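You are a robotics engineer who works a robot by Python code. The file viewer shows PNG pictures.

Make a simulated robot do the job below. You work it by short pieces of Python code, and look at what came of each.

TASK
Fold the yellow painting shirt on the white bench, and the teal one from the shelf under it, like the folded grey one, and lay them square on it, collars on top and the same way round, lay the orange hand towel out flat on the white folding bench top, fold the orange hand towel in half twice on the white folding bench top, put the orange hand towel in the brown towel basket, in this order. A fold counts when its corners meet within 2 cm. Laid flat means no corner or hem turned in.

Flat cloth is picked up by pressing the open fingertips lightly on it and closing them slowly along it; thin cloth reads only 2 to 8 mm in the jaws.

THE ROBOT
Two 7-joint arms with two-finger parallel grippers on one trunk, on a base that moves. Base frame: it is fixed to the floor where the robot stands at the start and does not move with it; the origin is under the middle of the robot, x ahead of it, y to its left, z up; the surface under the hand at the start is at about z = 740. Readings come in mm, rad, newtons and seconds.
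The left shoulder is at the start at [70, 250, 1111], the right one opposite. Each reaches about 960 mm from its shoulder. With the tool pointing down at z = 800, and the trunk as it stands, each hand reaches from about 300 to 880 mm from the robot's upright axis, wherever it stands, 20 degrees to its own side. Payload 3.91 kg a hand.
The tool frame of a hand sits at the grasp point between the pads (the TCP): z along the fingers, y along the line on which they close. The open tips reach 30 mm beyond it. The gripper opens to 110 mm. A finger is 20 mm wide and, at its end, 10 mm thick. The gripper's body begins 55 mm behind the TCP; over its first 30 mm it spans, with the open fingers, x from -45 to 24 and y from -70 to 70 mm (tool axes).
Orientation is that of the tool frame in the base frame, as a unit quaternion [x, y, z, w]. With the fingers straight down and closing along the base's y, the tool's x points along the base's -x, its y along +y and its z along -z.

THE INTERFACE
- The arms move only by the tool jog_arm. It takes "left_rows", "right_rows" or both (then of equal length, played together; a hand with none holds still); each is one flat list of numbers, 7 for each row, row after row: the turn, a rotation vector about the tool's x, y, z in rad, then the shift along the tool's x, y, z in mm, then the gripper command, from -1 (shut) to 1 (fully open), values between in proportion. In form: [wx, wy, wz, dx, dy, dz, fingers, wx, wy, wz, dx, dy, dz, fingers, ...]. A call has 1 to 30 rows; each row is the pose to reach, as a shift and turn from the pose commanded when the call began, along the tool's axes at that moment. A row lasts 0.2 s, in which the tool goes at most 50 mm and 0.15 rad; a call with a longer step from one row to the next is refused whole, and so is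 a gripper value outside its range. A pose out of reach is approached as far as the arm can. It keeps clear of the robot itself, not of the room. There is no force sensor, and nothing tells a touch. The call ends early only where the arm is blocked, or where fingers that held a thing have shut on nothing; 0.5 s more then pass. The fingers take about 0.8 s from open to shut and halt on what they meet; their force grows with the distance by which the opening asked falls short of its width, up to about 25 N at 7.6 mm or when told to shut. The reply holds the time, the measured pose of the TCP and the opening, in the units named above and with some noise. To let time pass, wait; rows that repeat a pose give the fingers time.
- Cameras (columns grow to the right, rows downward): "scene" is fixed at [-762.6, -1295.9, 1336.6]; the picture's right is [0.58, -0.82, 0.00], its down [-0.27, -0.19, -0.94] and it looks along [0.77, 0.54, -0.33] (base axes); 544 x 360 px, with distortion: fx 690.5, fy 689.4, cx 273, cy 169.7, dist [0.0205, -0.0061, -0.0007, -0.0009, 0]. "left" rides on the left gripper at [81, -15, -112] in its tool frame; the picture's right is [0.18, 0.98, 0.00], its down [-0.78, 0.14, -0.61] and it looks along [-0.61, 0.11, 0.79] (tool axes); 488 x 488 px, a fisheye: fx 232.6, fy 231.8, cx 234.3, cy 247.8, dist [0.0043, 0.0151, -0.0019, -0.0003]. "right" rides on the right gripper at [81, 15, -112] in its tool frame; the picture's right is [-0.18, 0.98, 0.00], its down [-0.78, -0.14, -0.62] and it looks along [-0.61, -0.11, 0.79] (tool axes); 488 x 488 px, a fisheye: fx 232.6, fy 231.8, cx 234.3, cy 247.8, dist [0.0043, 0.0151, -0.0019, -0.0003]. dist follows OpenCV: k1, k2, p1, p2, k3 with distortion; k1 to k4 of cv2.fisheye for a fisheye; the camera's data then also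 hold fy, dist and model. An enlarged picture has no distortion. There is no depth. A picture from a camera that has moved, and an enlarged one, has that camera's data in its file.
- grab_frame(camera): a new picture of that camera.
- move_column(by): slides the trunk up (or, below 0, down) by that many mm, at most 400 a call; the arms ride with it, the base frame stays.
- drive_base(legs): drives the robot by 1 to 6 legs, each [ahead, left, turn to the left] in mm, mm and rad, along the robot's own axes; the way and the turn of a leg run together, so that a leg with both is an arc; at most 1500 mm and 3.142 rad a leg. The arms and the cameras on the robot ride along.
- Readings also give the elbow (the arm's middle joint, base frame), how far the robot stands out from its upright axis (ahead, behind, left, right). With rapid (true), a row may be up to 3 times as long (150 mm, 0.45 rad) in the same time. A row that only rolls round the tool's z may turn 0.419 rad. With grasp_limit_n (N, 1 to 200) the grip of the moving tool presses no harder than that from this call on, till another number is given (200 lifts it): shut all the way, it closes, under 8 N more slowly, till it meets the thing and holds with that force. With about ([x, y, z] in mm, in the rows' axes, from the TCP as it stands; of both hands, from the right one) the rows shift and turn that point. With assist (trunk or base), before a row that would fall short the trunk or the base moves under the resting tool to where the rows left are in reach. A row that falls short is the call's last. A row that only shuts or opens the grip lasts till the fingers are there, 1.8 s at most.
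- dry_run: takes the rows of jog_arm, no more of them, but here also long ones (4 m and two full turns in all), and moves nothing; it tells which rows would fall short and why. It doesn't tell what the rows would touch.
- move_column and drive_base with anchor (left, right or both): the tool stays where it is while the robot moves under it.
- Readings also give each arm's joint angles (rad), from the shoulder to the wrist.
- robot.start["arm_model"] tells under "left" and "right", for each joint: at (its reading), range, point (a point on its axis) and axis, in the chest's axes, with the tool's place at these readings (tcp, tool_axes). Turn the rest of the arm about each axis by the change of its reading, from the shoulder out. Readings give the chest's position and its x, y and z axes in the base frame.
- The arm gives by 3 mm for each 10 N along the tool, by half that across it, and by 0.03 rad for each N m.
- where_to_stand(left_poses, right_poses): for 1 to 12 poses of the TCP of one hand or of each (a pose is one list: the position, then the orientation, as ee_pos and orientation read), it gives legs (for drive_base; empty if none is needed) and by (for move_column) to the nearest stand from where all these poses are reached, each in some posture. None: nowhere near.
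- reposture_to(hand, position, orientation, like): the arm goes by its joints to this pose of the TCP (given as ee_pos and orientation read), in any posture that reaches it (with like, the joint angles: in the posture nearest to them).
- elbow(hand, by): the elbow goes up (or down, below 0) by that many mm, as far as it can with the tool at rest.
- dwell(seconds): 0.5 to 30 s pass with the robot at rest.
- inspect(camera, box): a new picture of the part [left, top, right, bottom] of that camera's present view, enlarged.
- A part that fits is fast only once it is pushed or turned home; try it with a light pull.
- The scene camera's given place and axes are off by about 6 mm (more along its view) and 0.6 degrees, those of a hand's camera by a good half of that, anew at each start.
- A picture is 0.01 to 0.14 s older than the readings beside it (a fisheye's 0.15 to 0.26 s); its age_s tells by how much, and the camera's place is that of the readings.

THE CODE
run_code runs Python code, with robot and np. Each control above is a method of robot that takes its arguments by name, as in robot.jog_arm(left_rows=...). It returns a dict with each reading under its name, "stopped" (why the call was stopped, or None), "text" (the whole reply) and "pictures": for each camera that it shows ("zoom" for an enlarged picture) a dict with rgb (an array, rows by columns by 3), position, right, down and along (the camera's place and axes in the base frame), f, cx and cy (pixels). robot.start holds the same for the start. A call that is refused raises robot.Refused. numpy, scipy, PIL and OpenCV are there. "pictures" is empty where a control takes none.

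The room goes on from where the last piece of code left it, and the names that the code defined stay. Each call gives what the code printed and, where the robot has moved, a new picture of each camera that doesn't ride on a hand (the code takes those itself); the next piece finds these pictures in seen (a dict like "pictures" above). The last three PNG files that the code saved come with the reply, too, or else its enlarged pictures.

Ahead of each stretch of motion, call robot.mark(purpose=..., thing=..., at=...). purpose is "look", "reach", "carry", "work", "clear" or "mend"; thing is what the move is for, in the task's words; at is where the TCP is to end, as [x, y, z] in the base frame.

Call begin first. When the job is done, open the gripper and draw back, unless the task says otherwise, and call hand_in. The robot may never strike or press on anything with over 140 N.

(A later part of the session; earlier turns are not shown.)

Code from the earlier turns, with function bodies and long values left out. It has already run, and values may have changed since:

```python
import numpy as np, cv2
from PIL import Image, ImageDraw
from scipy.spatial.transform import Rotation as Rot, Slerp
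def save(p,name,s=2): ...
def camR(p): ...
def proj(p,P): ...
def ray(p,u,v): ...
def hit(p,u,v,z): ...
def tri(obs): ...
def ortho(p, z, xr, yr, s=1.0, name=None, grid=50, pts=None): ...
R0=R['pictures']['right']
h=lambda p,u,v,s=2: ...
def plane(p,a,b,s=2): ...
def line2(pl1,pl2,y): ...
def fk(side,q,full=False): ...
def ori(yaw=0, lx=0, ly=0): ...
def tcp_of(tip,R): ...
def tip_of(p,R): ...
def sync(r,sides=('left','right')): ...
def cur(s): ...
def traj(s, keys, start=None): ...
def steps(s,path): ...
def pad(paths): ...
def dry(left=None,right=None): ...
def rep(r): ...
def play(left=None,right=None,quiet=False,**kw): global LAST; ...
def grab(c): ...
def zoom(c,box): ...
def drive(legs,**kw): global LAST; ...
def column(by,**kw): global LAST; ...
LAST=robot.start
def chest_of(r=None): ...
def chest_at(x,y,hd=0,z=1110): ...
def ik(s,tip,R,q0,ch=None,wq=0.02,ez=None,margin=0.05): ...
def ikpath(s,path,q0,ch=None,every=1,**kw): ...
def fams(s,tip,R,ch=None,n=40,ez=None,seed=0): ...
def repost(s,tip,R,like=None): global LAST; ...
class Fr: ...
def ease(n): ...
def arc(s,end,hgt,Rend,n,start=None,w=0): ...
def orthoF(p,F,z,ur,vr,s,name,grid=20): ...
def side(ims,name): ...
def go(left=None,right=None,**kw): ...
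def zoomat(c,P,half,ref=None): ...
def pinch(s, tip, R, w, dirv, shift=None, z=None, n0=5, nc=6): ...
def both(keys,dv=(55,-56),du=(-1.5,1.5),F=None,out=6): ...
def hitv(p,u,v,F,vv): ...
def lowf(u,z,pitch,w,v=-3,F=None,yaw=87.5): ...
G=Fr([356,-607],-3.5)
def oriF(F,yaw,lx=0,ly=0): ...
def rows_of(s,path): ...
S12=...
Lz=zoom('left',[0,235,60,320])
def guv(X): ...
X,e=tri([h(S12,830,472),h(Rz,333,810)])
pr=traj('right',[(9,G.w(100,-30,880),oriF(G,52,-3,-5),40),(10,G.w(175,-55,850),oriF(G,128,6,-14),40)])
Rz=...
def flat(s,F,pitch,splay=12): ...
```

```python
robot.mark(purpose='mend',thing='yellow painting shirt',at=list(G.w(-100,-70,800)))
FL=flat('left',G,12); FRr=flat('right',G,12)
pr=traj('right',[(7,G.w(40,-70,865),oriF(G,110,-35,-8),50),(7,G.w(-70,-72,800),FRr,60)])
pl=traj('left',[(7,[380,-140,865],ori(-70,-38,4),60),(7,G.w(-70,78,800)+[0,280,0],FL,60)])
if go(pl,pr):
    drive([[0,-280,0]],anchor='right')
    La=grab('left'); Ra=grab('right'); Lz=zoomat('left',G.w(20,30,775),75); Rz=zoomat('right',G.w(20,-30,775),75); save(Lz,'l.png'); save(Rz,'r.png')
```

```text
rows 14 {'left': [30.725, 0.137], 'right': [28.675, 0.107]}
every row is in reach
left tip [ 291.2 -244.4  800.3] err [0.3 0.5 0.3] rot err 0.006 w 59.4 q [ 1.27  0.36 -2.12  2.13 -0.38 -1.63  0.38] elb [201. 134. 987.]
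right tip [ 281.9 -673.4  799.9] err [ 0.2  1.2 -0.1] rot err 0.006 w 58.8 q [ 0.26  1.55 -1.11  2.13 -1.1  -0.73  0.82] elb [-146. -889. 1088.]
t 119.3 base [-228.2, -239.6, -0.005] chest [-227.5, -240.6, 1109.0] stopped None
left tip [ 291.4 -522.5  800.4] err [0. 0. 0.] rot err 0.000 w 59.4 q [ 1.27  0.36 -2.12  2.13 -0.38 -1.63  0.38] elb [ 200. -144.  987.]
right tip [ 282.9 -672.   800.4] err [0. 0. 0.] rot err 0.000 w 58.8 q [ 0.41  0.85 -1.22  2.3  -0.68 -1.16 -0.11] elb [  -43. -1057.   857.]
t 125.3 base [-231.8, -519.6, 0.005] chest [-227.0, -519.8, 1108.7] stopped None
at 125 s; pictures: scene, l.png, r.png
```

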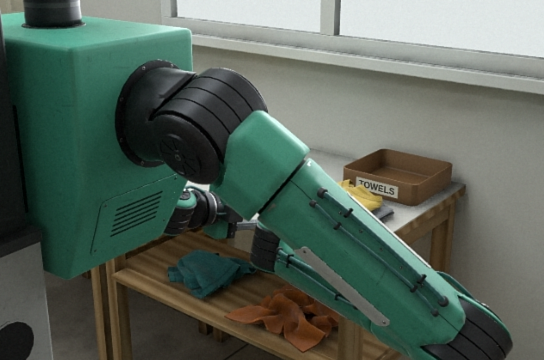

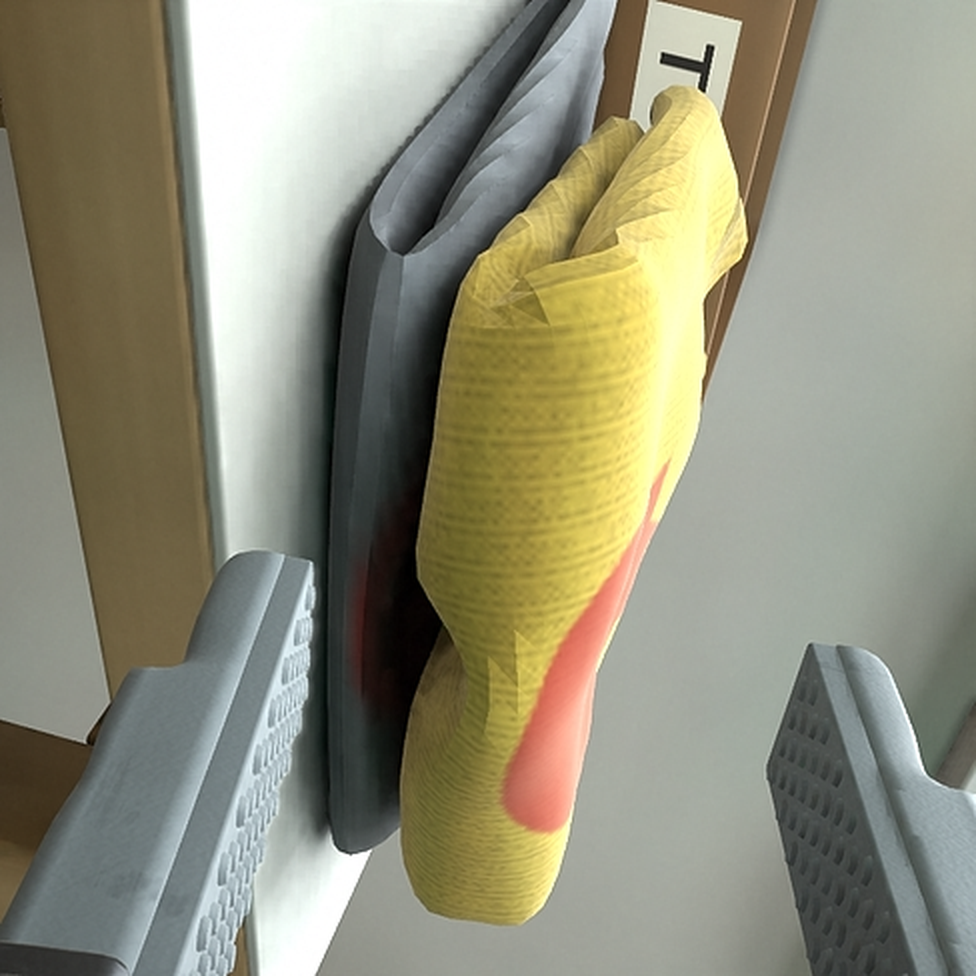

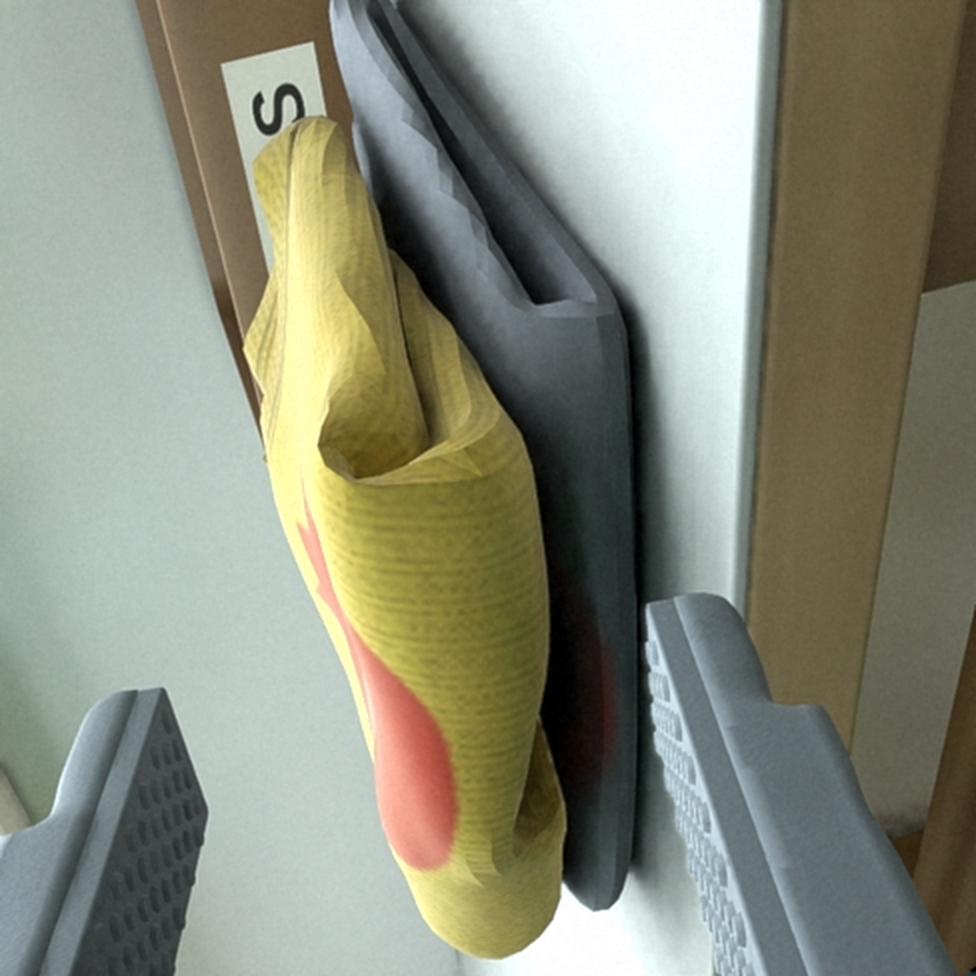

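```python
for nm,(a,b) in dict(greyL=((388,250),(598,908)),greyR=((345,852),(580,312)),yelL=((530,275),(495,958)),yelR=((470,922),(410,476)),printlow=((505,795),(455,795)),crease=((492,690),(478,860)),dent=((445,640),(512,840))).items():
    X,e=tri([h(Lz,*a),h(Rz,*b)]); print(nm,guv(X),e)
def hitu(p,u,v,F,uu):
    r=ray(p,u,v); o=np.array(p['position'],float); n=np.r_[F.M[:,0],0]; t=(uu-(n[:2]@(o[:2]-F.o)))/(n@r); X=o+t*r; return np.r_[F.uv(X),X[2]]
def front(p,F,u0,vr,zr,s):
    zs=np.arange(zr[1],zr[0],-1/s); vs=np.arange(vr[1],vr[0],-1/s); Z,V=np.meshgrid(zs,vs,indexing='ij')
    XY=np.stack([np.full_like(V,u0),V],-1)@F.M.T+F.o; uv=proj(p,np.concatenate([XY,Z[...,None]],-1)).astype(np.float32)
    im=cv2.remap(p['rgb'],uv[...,0],uv[...,1],cv2.INTER_CUBIC); I=Image.fromarray(im); D=ImageDraw.Draw(I,'RGBA'); g=10 if s>=3 else 50
    for z in np.arange(np.ceil(zr[0]/g)*g,zr[1],g): r=(zr[1]-z)*s; D.line([(0,r),(im.shape[1],r)],fill=(0,0,255,50)); D.text((2,r-11),str(int(z)),fill=(255,0,0,255))
    for y in np.arange(np.ceil(vr[0]/g)*g,vr[1],g): c=(vr[1]-y)*s; D.line([(c,0),(c,im.shape[0])],fill=(0,0,255,50)); D.text((c+2,2),str(int(y)),fill=(255,0,0,255))
    return I
def stack(ims,name):
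    W=max(i.size[0] for i in ims); H=sum(i.size[1] for i in ims); O=Image.new('RGB',(W,H)); y=0
    for i in ims: O.paste(i,(0,y)); y+=i.size[1]
    O.save(name)
stack([front(p,G,5,(-110,110),(725,825),4.5) for p in (Lz,Rz)],'o.png')
```

```text
greyL [ 16.  85. 753.] [2.0, 2.0]
greyR [ 16. -73. 750.] [3.4, 3.4]
yelL [ 12.  88. 781.] [4.1, 4.1]
yelR [ -3. -64. 787.] [2.2, 2.2]
printlow [-16.  -3. 791.] [1.0, 1.0]
crease [-13.  21. 786.] [2.5, 2.5]
dent [ -7.  25. 776.] [3.7, 3.7]
at 125 s; pictures: o.png
```

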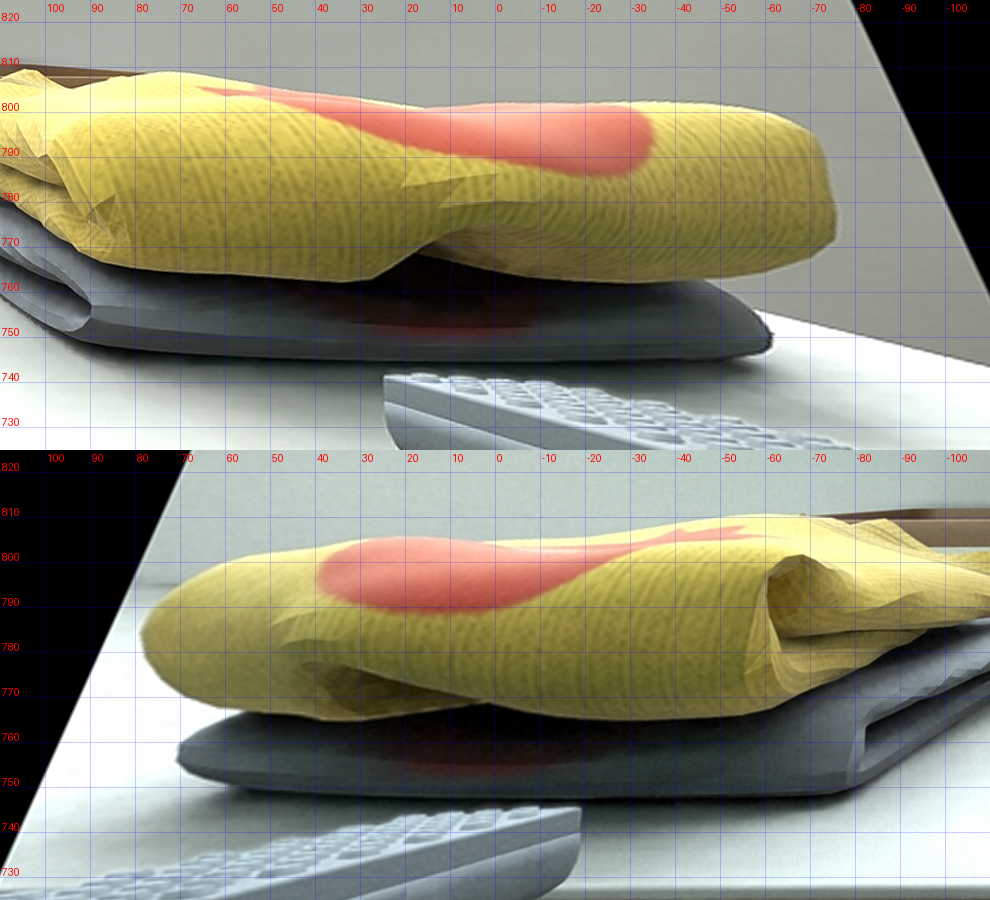

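```python
def lowflat(s,F,u,v,z,pitch,w,splay=12):
    R=flat(s,F,pitch,splay); y=R.apply([0,1,0]); y=y if y[2]>0 else -y
    return F.w(u,v,z)+y*w/2,R,w
robot.mark(purpose='mend',thing='yellow painting shirt',at=list(G.w(0,66,795)))
P={}
for s,v,sg,dz in (('left',66,1,-1),('right',-42,-1,2)):
    P[s]=traj(s,[(4,*lowflat(s,G,-28,v+sg*10,759+dz,2,56)),(2,*lowflat(s,G,2,v+sg*5,760+dz,0,56)),(2,*lowflat(s,G,9,v+sg*4,771+dz,0,52)),(3,*lowflat(s,G,33,v,773+dz,0,50))])
if go(P['left'],P['right']):
    Lz=zoom('left',[120,80,350,310]); Rz=zoom('right',[120,80,350,310]); save(Lz,'l.png'); save(Rz,'r.png')
```

```text
rows 11 {'left': [16.43, 0.043], 'right': [16.47, 0.044]}
every row is in reach
left tip [ 393.  -542.4  796.8] err [ 0.1  0.8 -0.2] rot err 0.005 w 50.4 q [ 1.28  0.3  -2.11  1.81 -0.54 -1.46  0.51] elb [ 207. -165.  987.]
right tip [ 385.9 -651.7  799. ] err [-0.5 -0.8 -1. ] rot err 0.003 w 51.6 q [ 0.49  0.7  -1.17  1.98 -0.89 -0.98  0.05] elb [   -4. -1011.   832.]
t 128.6 base [-231.8, -519.4, 0.005] chest [-226.5, -519.3, 1109.0] stopped None
at 129 s; pictures: scene, l.png, r.png
```

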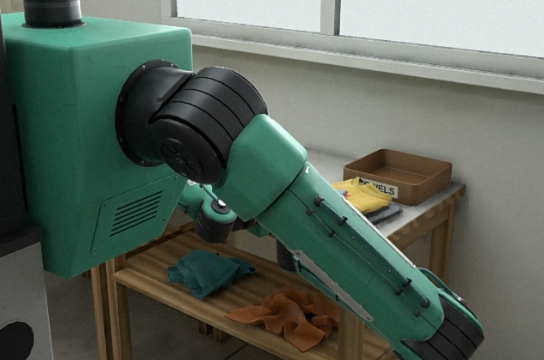

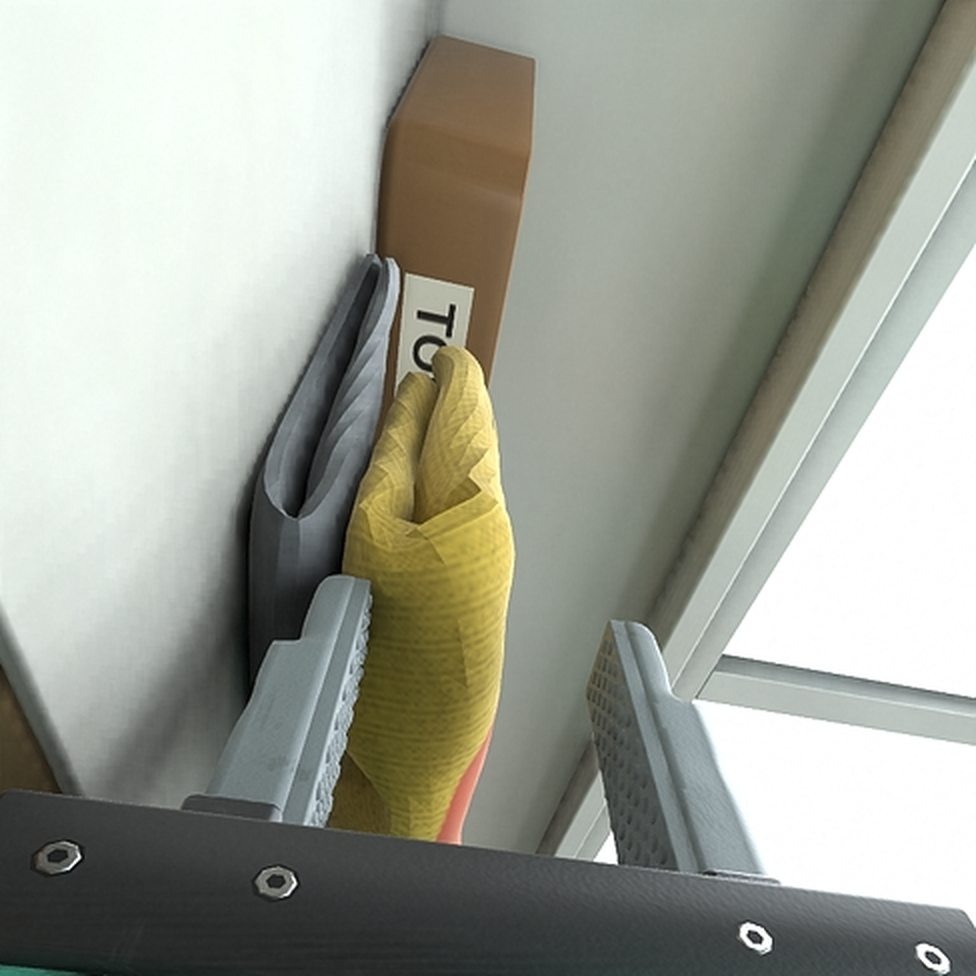

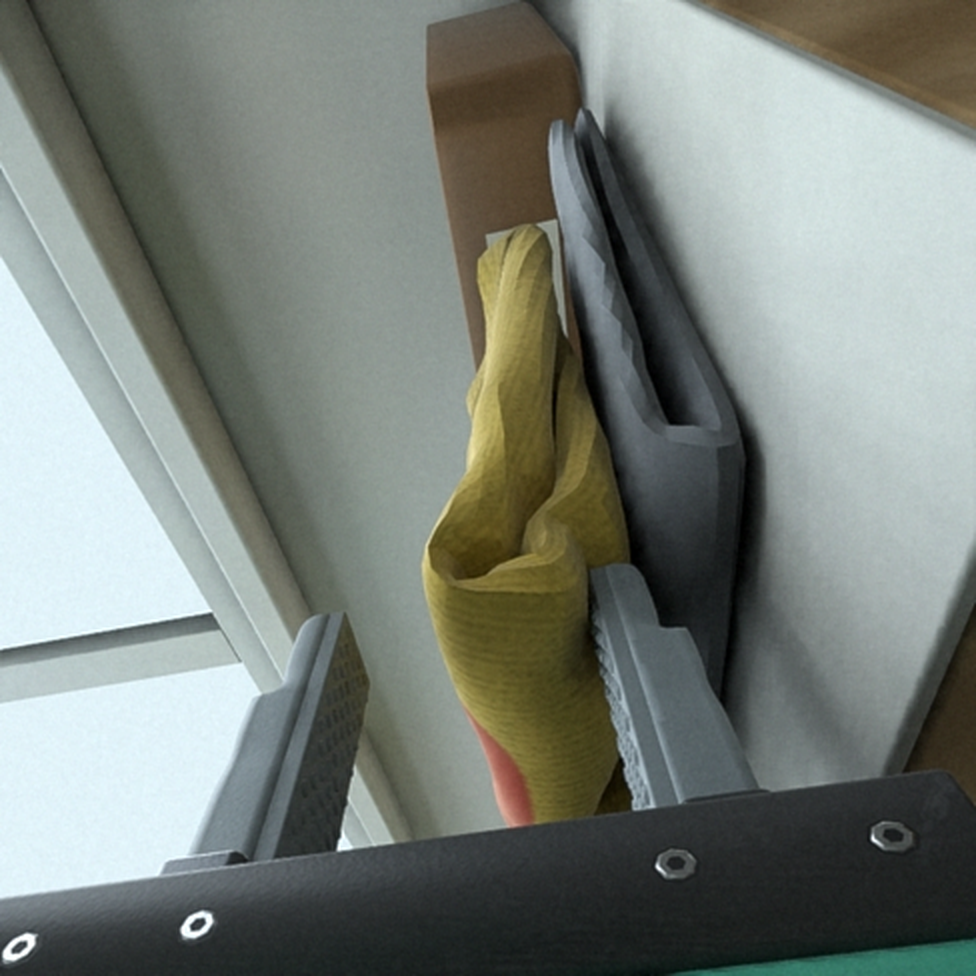

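```python
def hittool(s,p,u,v,x):
    r=ray(p,u,v); o=np.array(p['position'],float); R=Rot.from_quat(LAST[s+'_orientation']); P0=np.array(LAST[s+'_ee_pos']); ol=R.inv().apply(o-P0); rl=R.inv().apply(r); t=(x-ol[0])/rl[0]; return (ol+t*rl).round(1)
print('R finger',hittool('right',Rz,*h(Rz,592,566)[1:],10),'corner',[hittool('right',Rz,*h(Rz,500,590)[1:],x) for x in (15,20,25)])
print('L finger',hittool('left',Lz,*h(Lz,368,580)[1:],10),'corner',[hittool('left',Lz,*h(Lz,420,560)[1:],x) for x in (15,20,25)])
```

```text
R finger [10.  25.9 34.5] corner [array([15. ,  6.6, 20.5]), array([20. ,  7.3, 10.5]), array([25. ,  8. ,  0.5])]
L finger [ 10.  -25.1  27.7] corner [array([ 15. , -15.1,  30.6]), array([ 20. , -15. ,  19.8]), array([ 25. , -14.9,   9. ])]
at 129 s; pictures: none, as the robot has not moved
```

```python
robot.mark(purpose='mend',thing='yellow painting shirt',at=list(G.w(-10,-48,815)))
t0,Ra_,_=lowflat('right',G,33,-42,775,0,8)
roll=Rot.from_rotvec(np.r_[G.M[:,0],0]*np.radians(14))   # raises the +v side
pr=traj('right',[(5,t0,Ra_,9),(1,None,None,0),(1,None,None,0),(5,G.w(14,-48,815),roll*flat('right',G,8),0)])
pl=traj('left',[(7,None,None,50),(2,*lowflat('left',G,18,70,771,0,56)),(3,*lowflat('left',G,0,72,760,0,70))])
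if go(pl,pr):
    Lz=zoom('left',[120,80,350,310]); Rz=zoom('right',[120,80,350,310]); save(Lz,'l.png'); save(Rz,'r.png')
```

```text
rows 12 {'left': [9.506, 0.0], 'right': [12.627, 0.051]}
every row is in reach
left tip [ 359.8 -534.3  794.6] err [-0.6  0.8 -0.4] rot err 0.000 w 70.2 q [ 1.26  0.32 -2.14  1.89 -0.57 -1.54  0.49] elb [ 203. -159.  981.]
right tip [ 366.1 -656.   814.1] err [-0.9 -0.2 -0.9] rot err 0.006 w 7.8 q [ 0.47  0.75 -1.12  2.1  -0.73 -0.98  0.15] elb [  -14. -1027.   840.]
t 131.8 base [-231.8, -519.4, 0.005] chest [-226.6, -519.4, 1108.4] stopped None
at 133 s; pictures: scene, l.png, r.png
```

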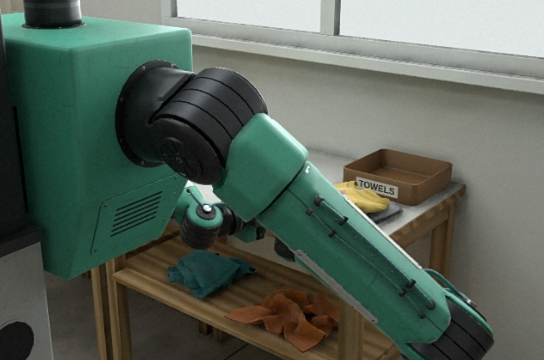

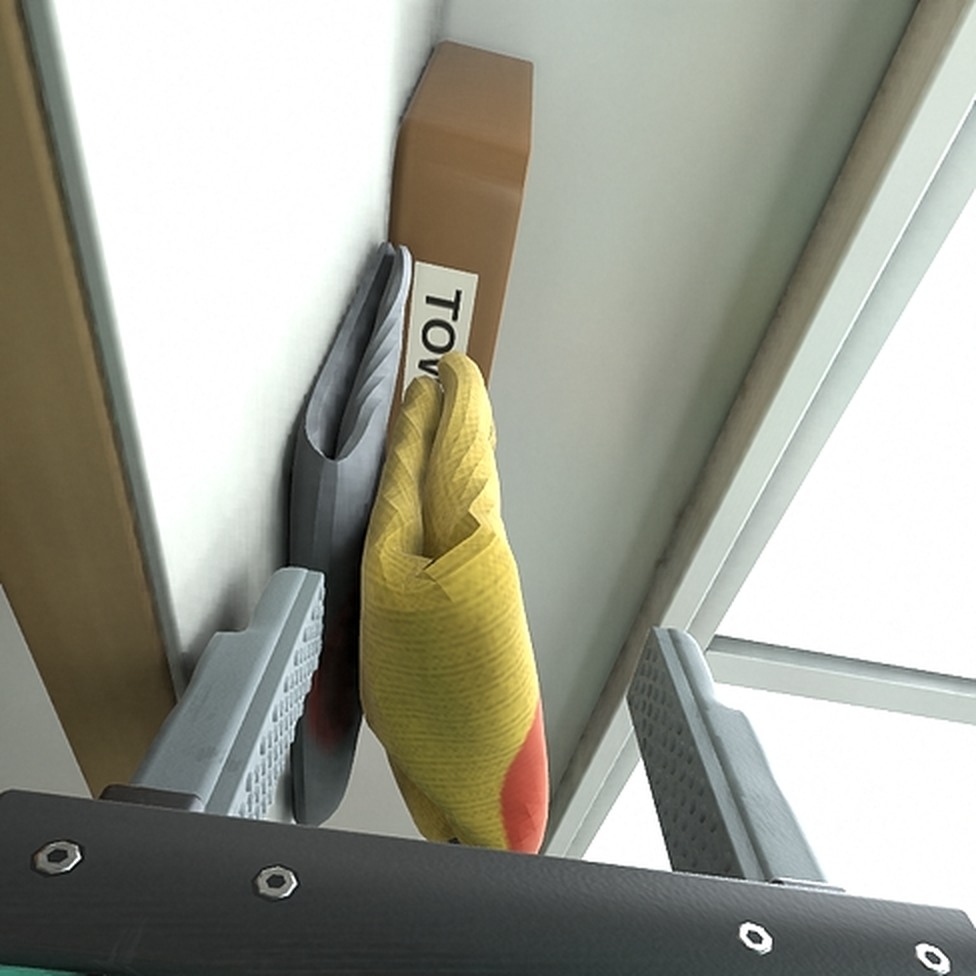

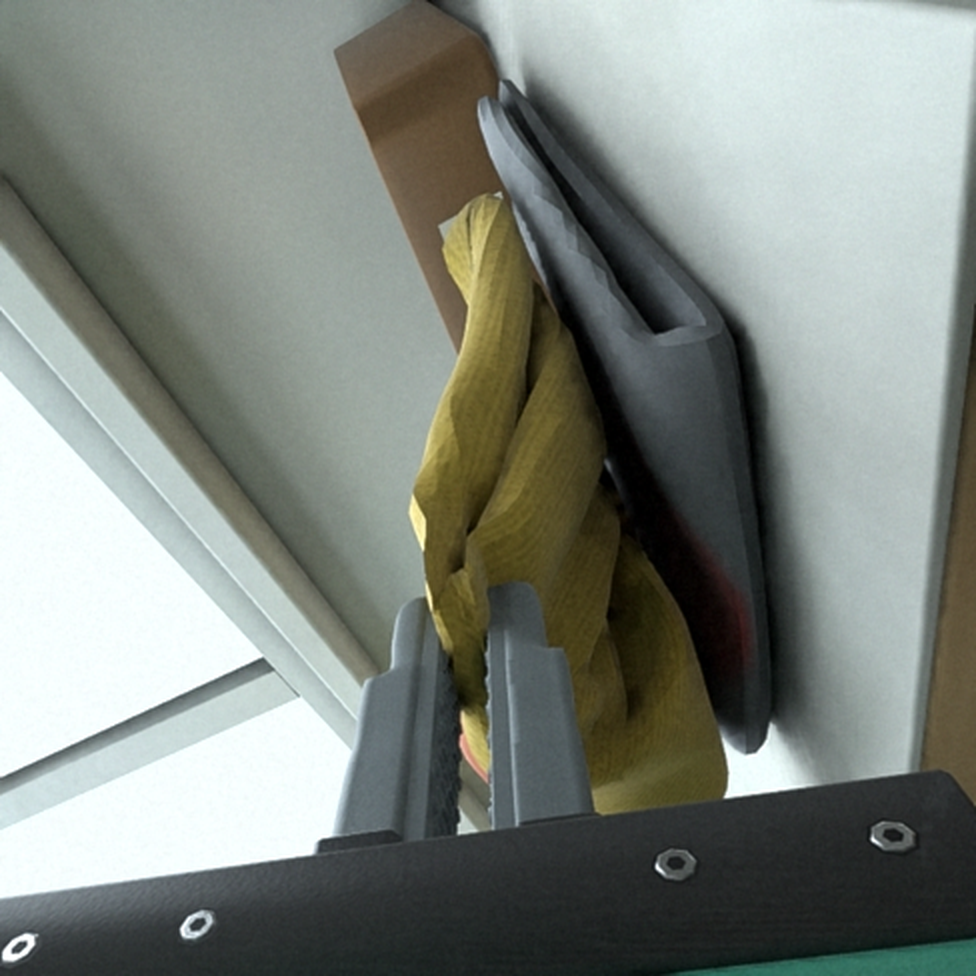

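```python
pr=traj('right',[(6,G.w(-24,-50,835),None,0)])
pl=traj('left',[(4,*lowflat('left',G,4,54,758,0,74))])
if go(pl,pr):
    Lz=zoom('left',[120,80,350,310]); Rz=zoom('right',[120,80,350,310]); save(Lz,'l.png'); save(Rz,'r.png',1.5)
```

```text
rows 6 {'left': [6.338, 0.0], 'right': [10.349, 0.0]}
every row is in reach
left tip [ 363.6 -553.   794.9] err [ 0.3  0.3 -0.1] rot err 0.000 w 73.2 q [ 1.26  0.27 -2.13  1.86 -0.55 -1.54  0.49] elb [ 207. -177.  979.]
right tip [ 327.9 -655.6  834.2] err [-1.1 -0.1 -0.8] rot err 0.006 w 7.8 q [ 0.44  0.78 -1.14  2.22 -0.73 -1.06  0.11] elb [  -27. -1038.   844.]
t 134.2 base [-231.8, -519.4, 0.005] chest [-226.7, -519.5, 1109.0] stopped None
at 134 s; pictures: scene, l.png, r.png
```

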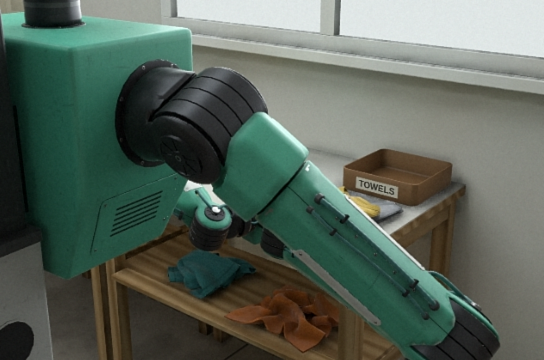

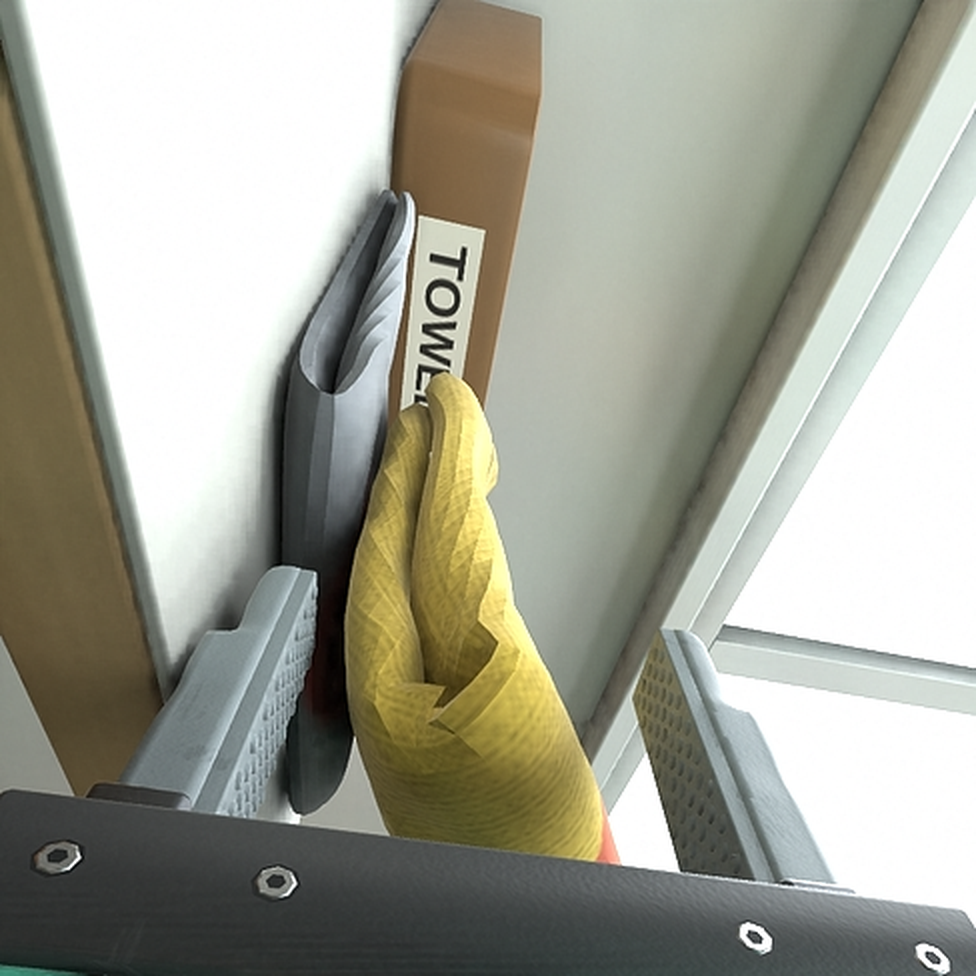

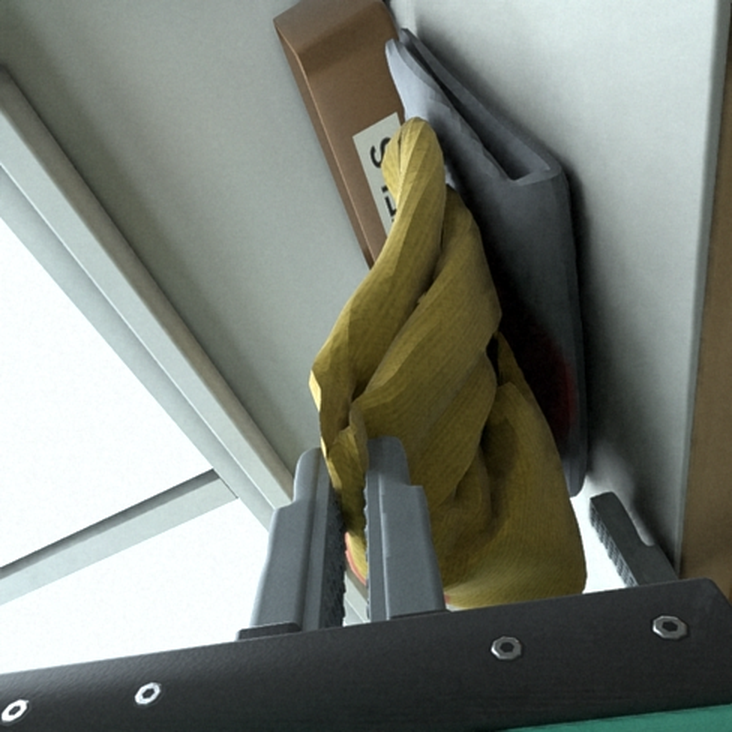

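```python
Rl=Rot.from_quat(LAST['left_orientation']); P0=np.array(LAST['left_ee_pos'])
for x in (-10,0,10,20):
    q=hittool('left',Lz,*h(Lz,440,720)[1:],x); X=P0+Rl.apply(q); print(x,q,guv(X),(proj(Rz,X)*1.5).round())
save(grab('right'),'r.png')
```

```text
-10 [-10.   -6.6  10.1] [-17.  49. 788.] [545. 579.]
0 [ 0.  -7.4 -3.2] [-28.  61. 788.] [561. 614.]
10 [ 10.   -8.2 -16.6] [-39.  74. 787.] [576. 648.]
20 [ 20.  -9. -30.] [-50.  86. 786.] [591. 682.]
at 134 s; pictures: r.png
```

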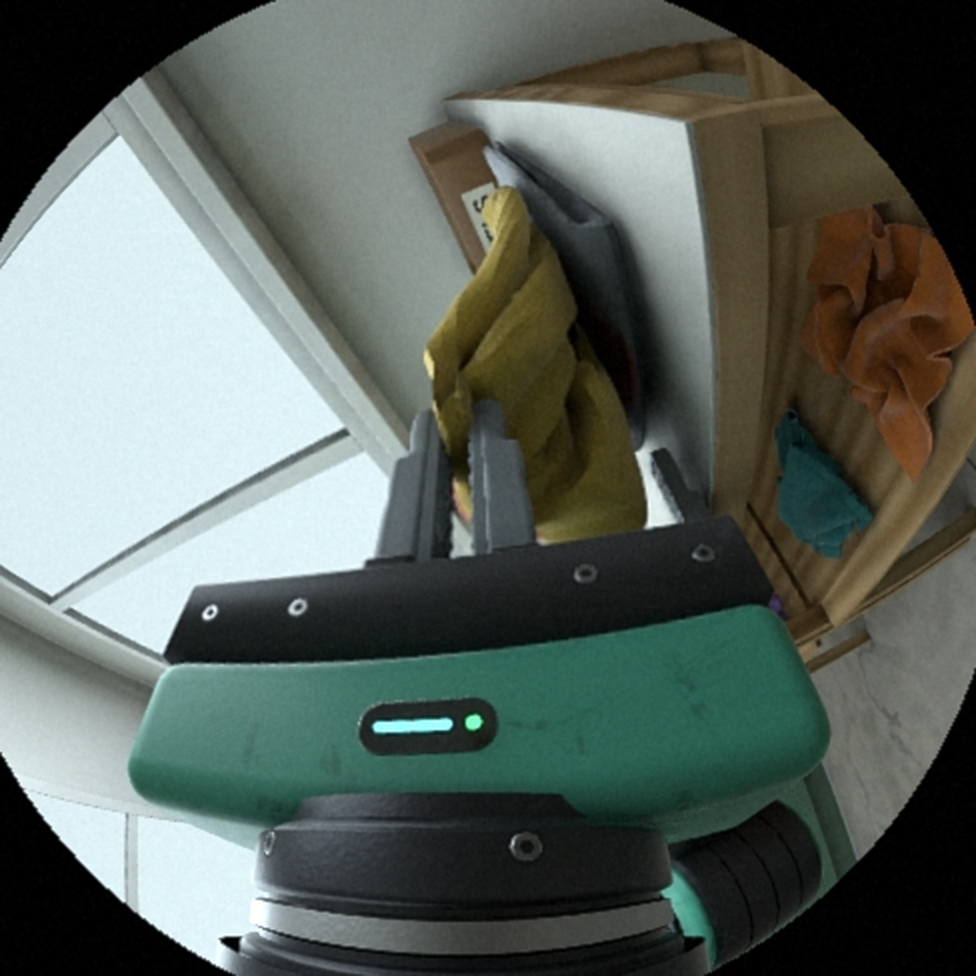

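```python
rollm=Rot.from_rotvec(np.r_[G.M[:,0],0]*np.radians(-12))
RLg=rollm*flat('left',G,0)
pl=traj('left',[(3,G.w(5,44,795),RLg,68),(5,G.w(4,44,786),None,10),(1,None,None,0),(1,None,None,0)])
r=go(pl,None)
if r and r['left_grip_width']>3:
    print('spacing',np.linalg.norm(cur('left')[0]-cur('right')[0]))
    robot.mark(purpose='mend',thing='yellow painting shirt',at=list(G.w(60,60,960)))
    pl=traj('left',[(5,G.w(5,58,850),flat('left',G,18),0),(7,G.w(75,64,945),flat('left',G,42),0)])
    pr=traj('right',[(5,G.w(-3,-53,858),flat('right',G,18),0),(7,G.w(72,-52,945),flat('right',G,42),0)])
    if go(pl,pr):
        La=grab('left'); Ra=grab('right'); save(La,'l.png'); save(Ra,'r.png'); save(zoom('scene',[270,90,430,240]),'s.png')
```

```text
rows 10 {'left': [4.903, 0.07]}
every row is in reach
left tip [ 362.5 -562.9  786.1] err [-0.2  0.5  0.1] rot err 0.005 w 9.0 q [ 1.18  0.26 -2.09  1.8  -0.63 -1.53  0.67] elb [ 197. -181.  952.]
right tip [ 328.3 -655.7  834.3] err [-0.7 -0.2 -0.7] rot err 0.006 w 7.8 q [ 0.44  0.78 -1.14  2.22 -0.73 -1.06  0.11] elb [  -26. -1038.   844.]
t 137.3 base [-231.8, -519.4, 0.005] chest [-226.7, -519.5, 1108.5] stopped None
spacing 109.6403210502414
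rows 12 {'left': [24.381, 0.082], 'right': [24.051, 0.066]}
every row is in reach
left tip [ 434.8 -547.4  945. ] err [ 0.   0.3 -0. ] rot err 0.004 w 8.7 q [ 1.72  0.37 -1.78  1.86  0.8  -1.17 -0.11] elb [ 216. -143. 1161.]
right tip [ 424.6 -662.8  944.9] err [-0.1  0.5 -0.1] rot err 0.006 w 7.5 q [ 1.05  0.68 -0.99  2.08  0.6  -1.49 -0.61] elb [  126. -1006.   961.]
t 140.3 base [-231.8, -519.4, 0.005] chest [-225.7, -519.4, 1110.1] stopped None
at 141 s; pictures: scene, l.png, r.png, s.png
```

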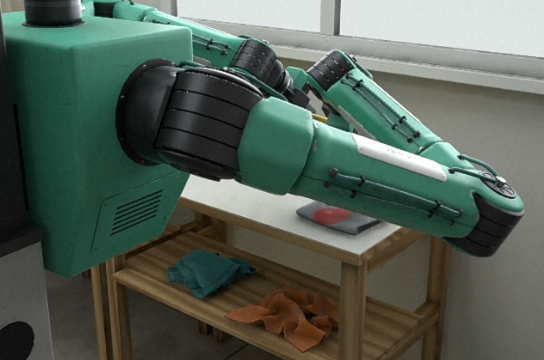

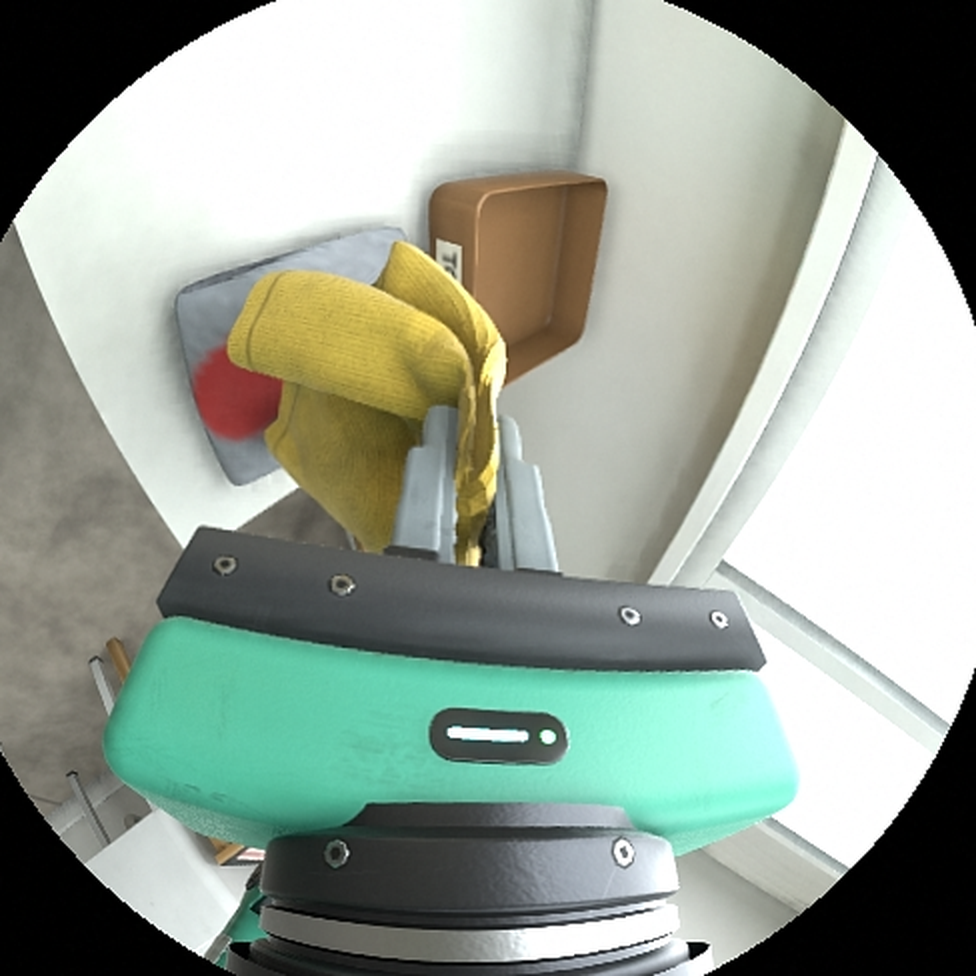

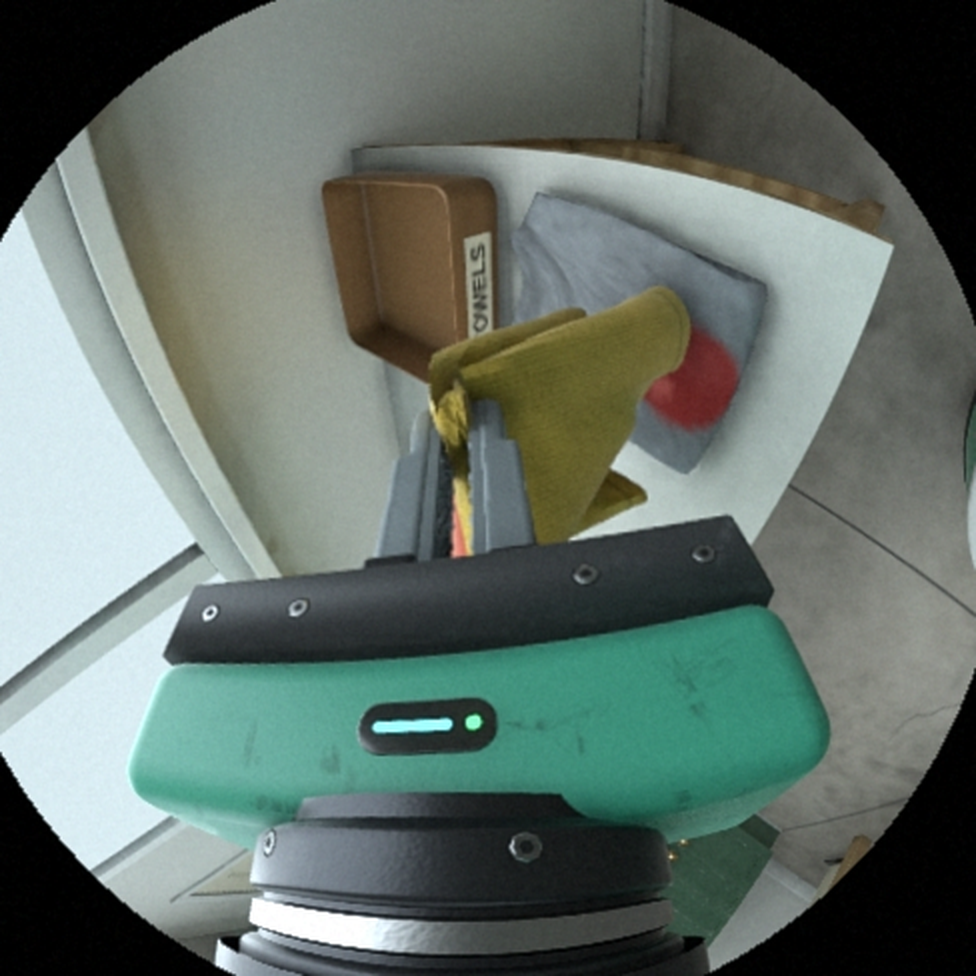

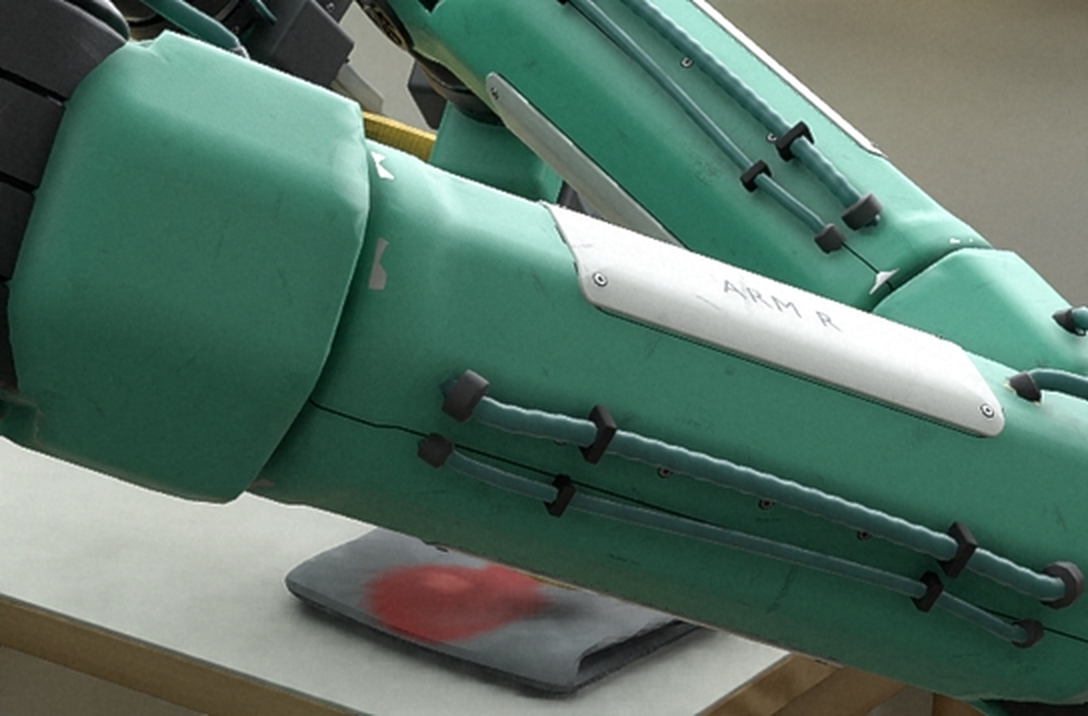

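```python
Lz=zoom('left',[100,105,270,275]); Rz=zoom('right',[190,120,360,290]); save(Lz,'l.png'); save(Rz,'r.png')
for nm,(a,b) in dict(hemL=((232,345),(645,497)),hemR=((268,440),(675,297)),hemL2=((275,272),(612,472))).items():
    X,e=tri([h(La,*a),h(Ra,*b)]); print(nm,guv(X),e)
```

```text
hemL [ 47.  65. 812.] [2.4, 2.4]
hemR [ 77. -49. 754.] [8.9, 8.9]
hemL2 [ 88.  86. 788.] [1.3, 1.3]
at 141 s; pictures: l.png, r.png
```

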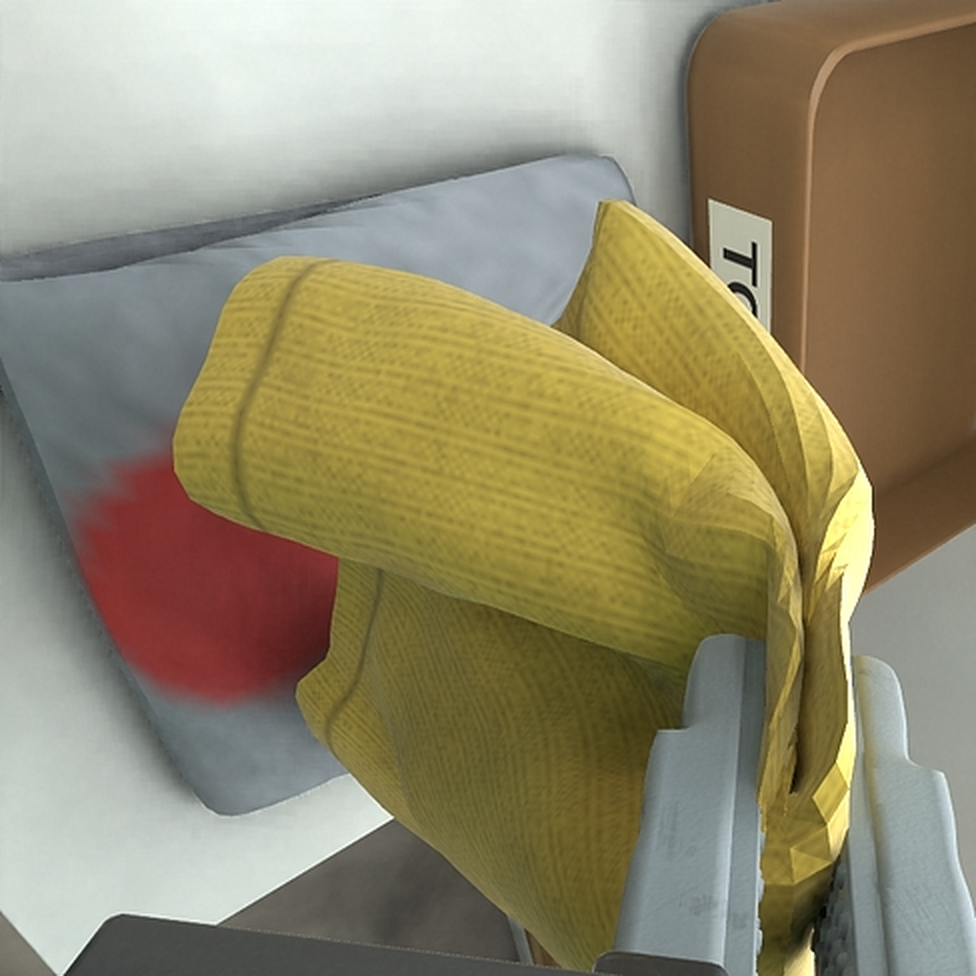

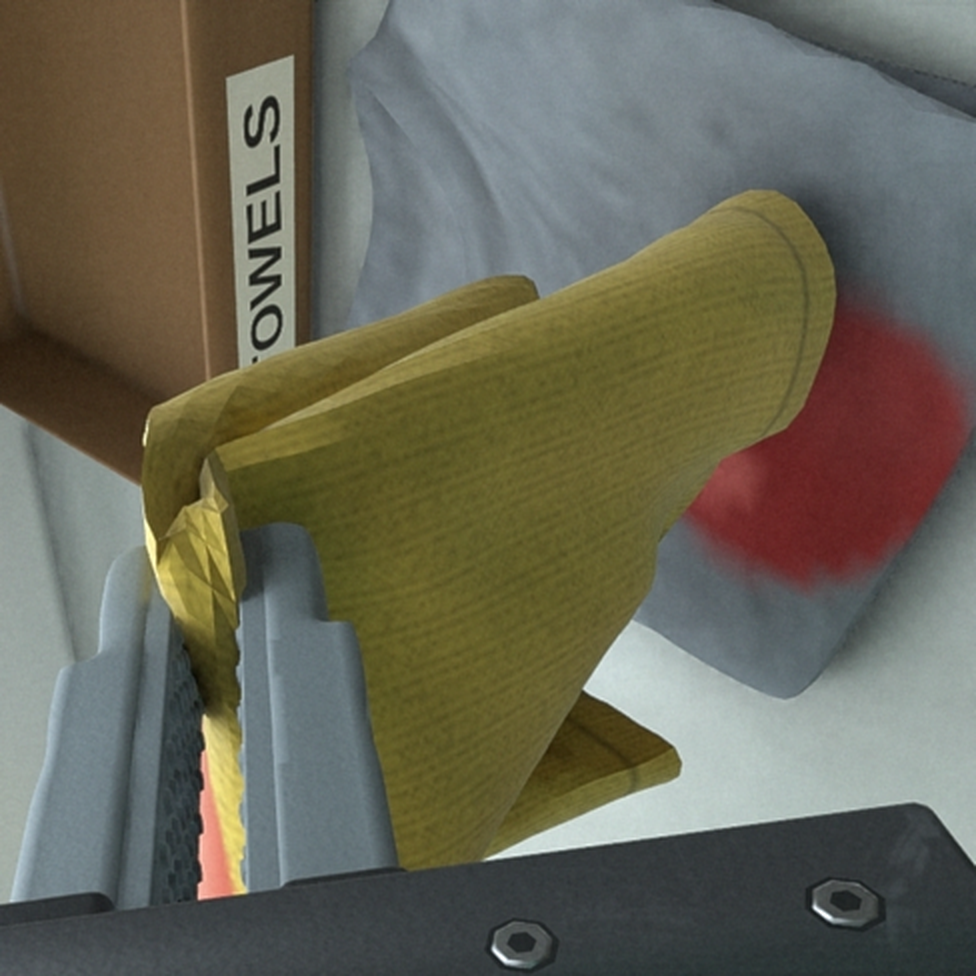

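```python
robot.mark(purpose='mend',thing='yellow painting shirt',at=list(G.w(100,68,985)))
pl=traj('left',[(6,G.w(120,68,965),flat('left',G,52,2),0)]); pr=traj('right',[(6,G.w(118,-54,965),flat('right',G,52,2),0)])
if go(pl,pr):
    r=robot.elbow(hand='right',by=200); LAST=r; rep(r)
    Lz=zoom('left',[100,105,290,295]); Rz=zoom('right',[180,105,370,295]); save(Lz,'l.png'); save(Rz,'r.png'); Sz=zoom('scene',[280,90,430,240]); save(Sz,'s.png')
```

```text
rows 6 {'left': [12.628, 0.041], 'right': [12.844, 0.041]}
every row is in reach
left tip [ 480.3 -546.3  964.5] err [ 0.4  0.2 -0.5] rot err 0.003 w 8.7 q [ 1.75  0.26 -1.72  1.6   1.09 -1.27 -0.22] elb [ 225. -182. 1176.]
right tip [ 470.3 -667.   964.5] err [-0.2  1.1 -0.5] rot err 0.003 w 7.5 q [ 1.18  0.54 -0.98  1.83  0.71 -1.68 -0.58] elb [ 169. -960.  987.]
t 142.5 base [-231.8, -519.4, 0.005] chest [-225.1, -519.2, 1110.1] stopped None
left tip [ 480.2 -546.8  964.5] err [ 0.3 -0.3 -0.5] rot err 0.003 w 8.7 q [ 1.76  0.26 -1.73  1.59  1.1  -1.26 -0.22] elb [ 224. -183. 1179.]
right tip [ 470.6 -666.7  965.2] err [0.1 1.4 0.2] rot err 0.008 w 7.5 q [ 1.83  0.64 -1.82  1.83  1.08 -1.22 -0.22] elb [ 163. -991. 1189.]
t 144.4 base [-231.8, -519.4, 0.005] chest [-225.4, -519.5, 1108.8] stopped None
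at 145 s; pictures: scene, l.png, r.png, s.png
```

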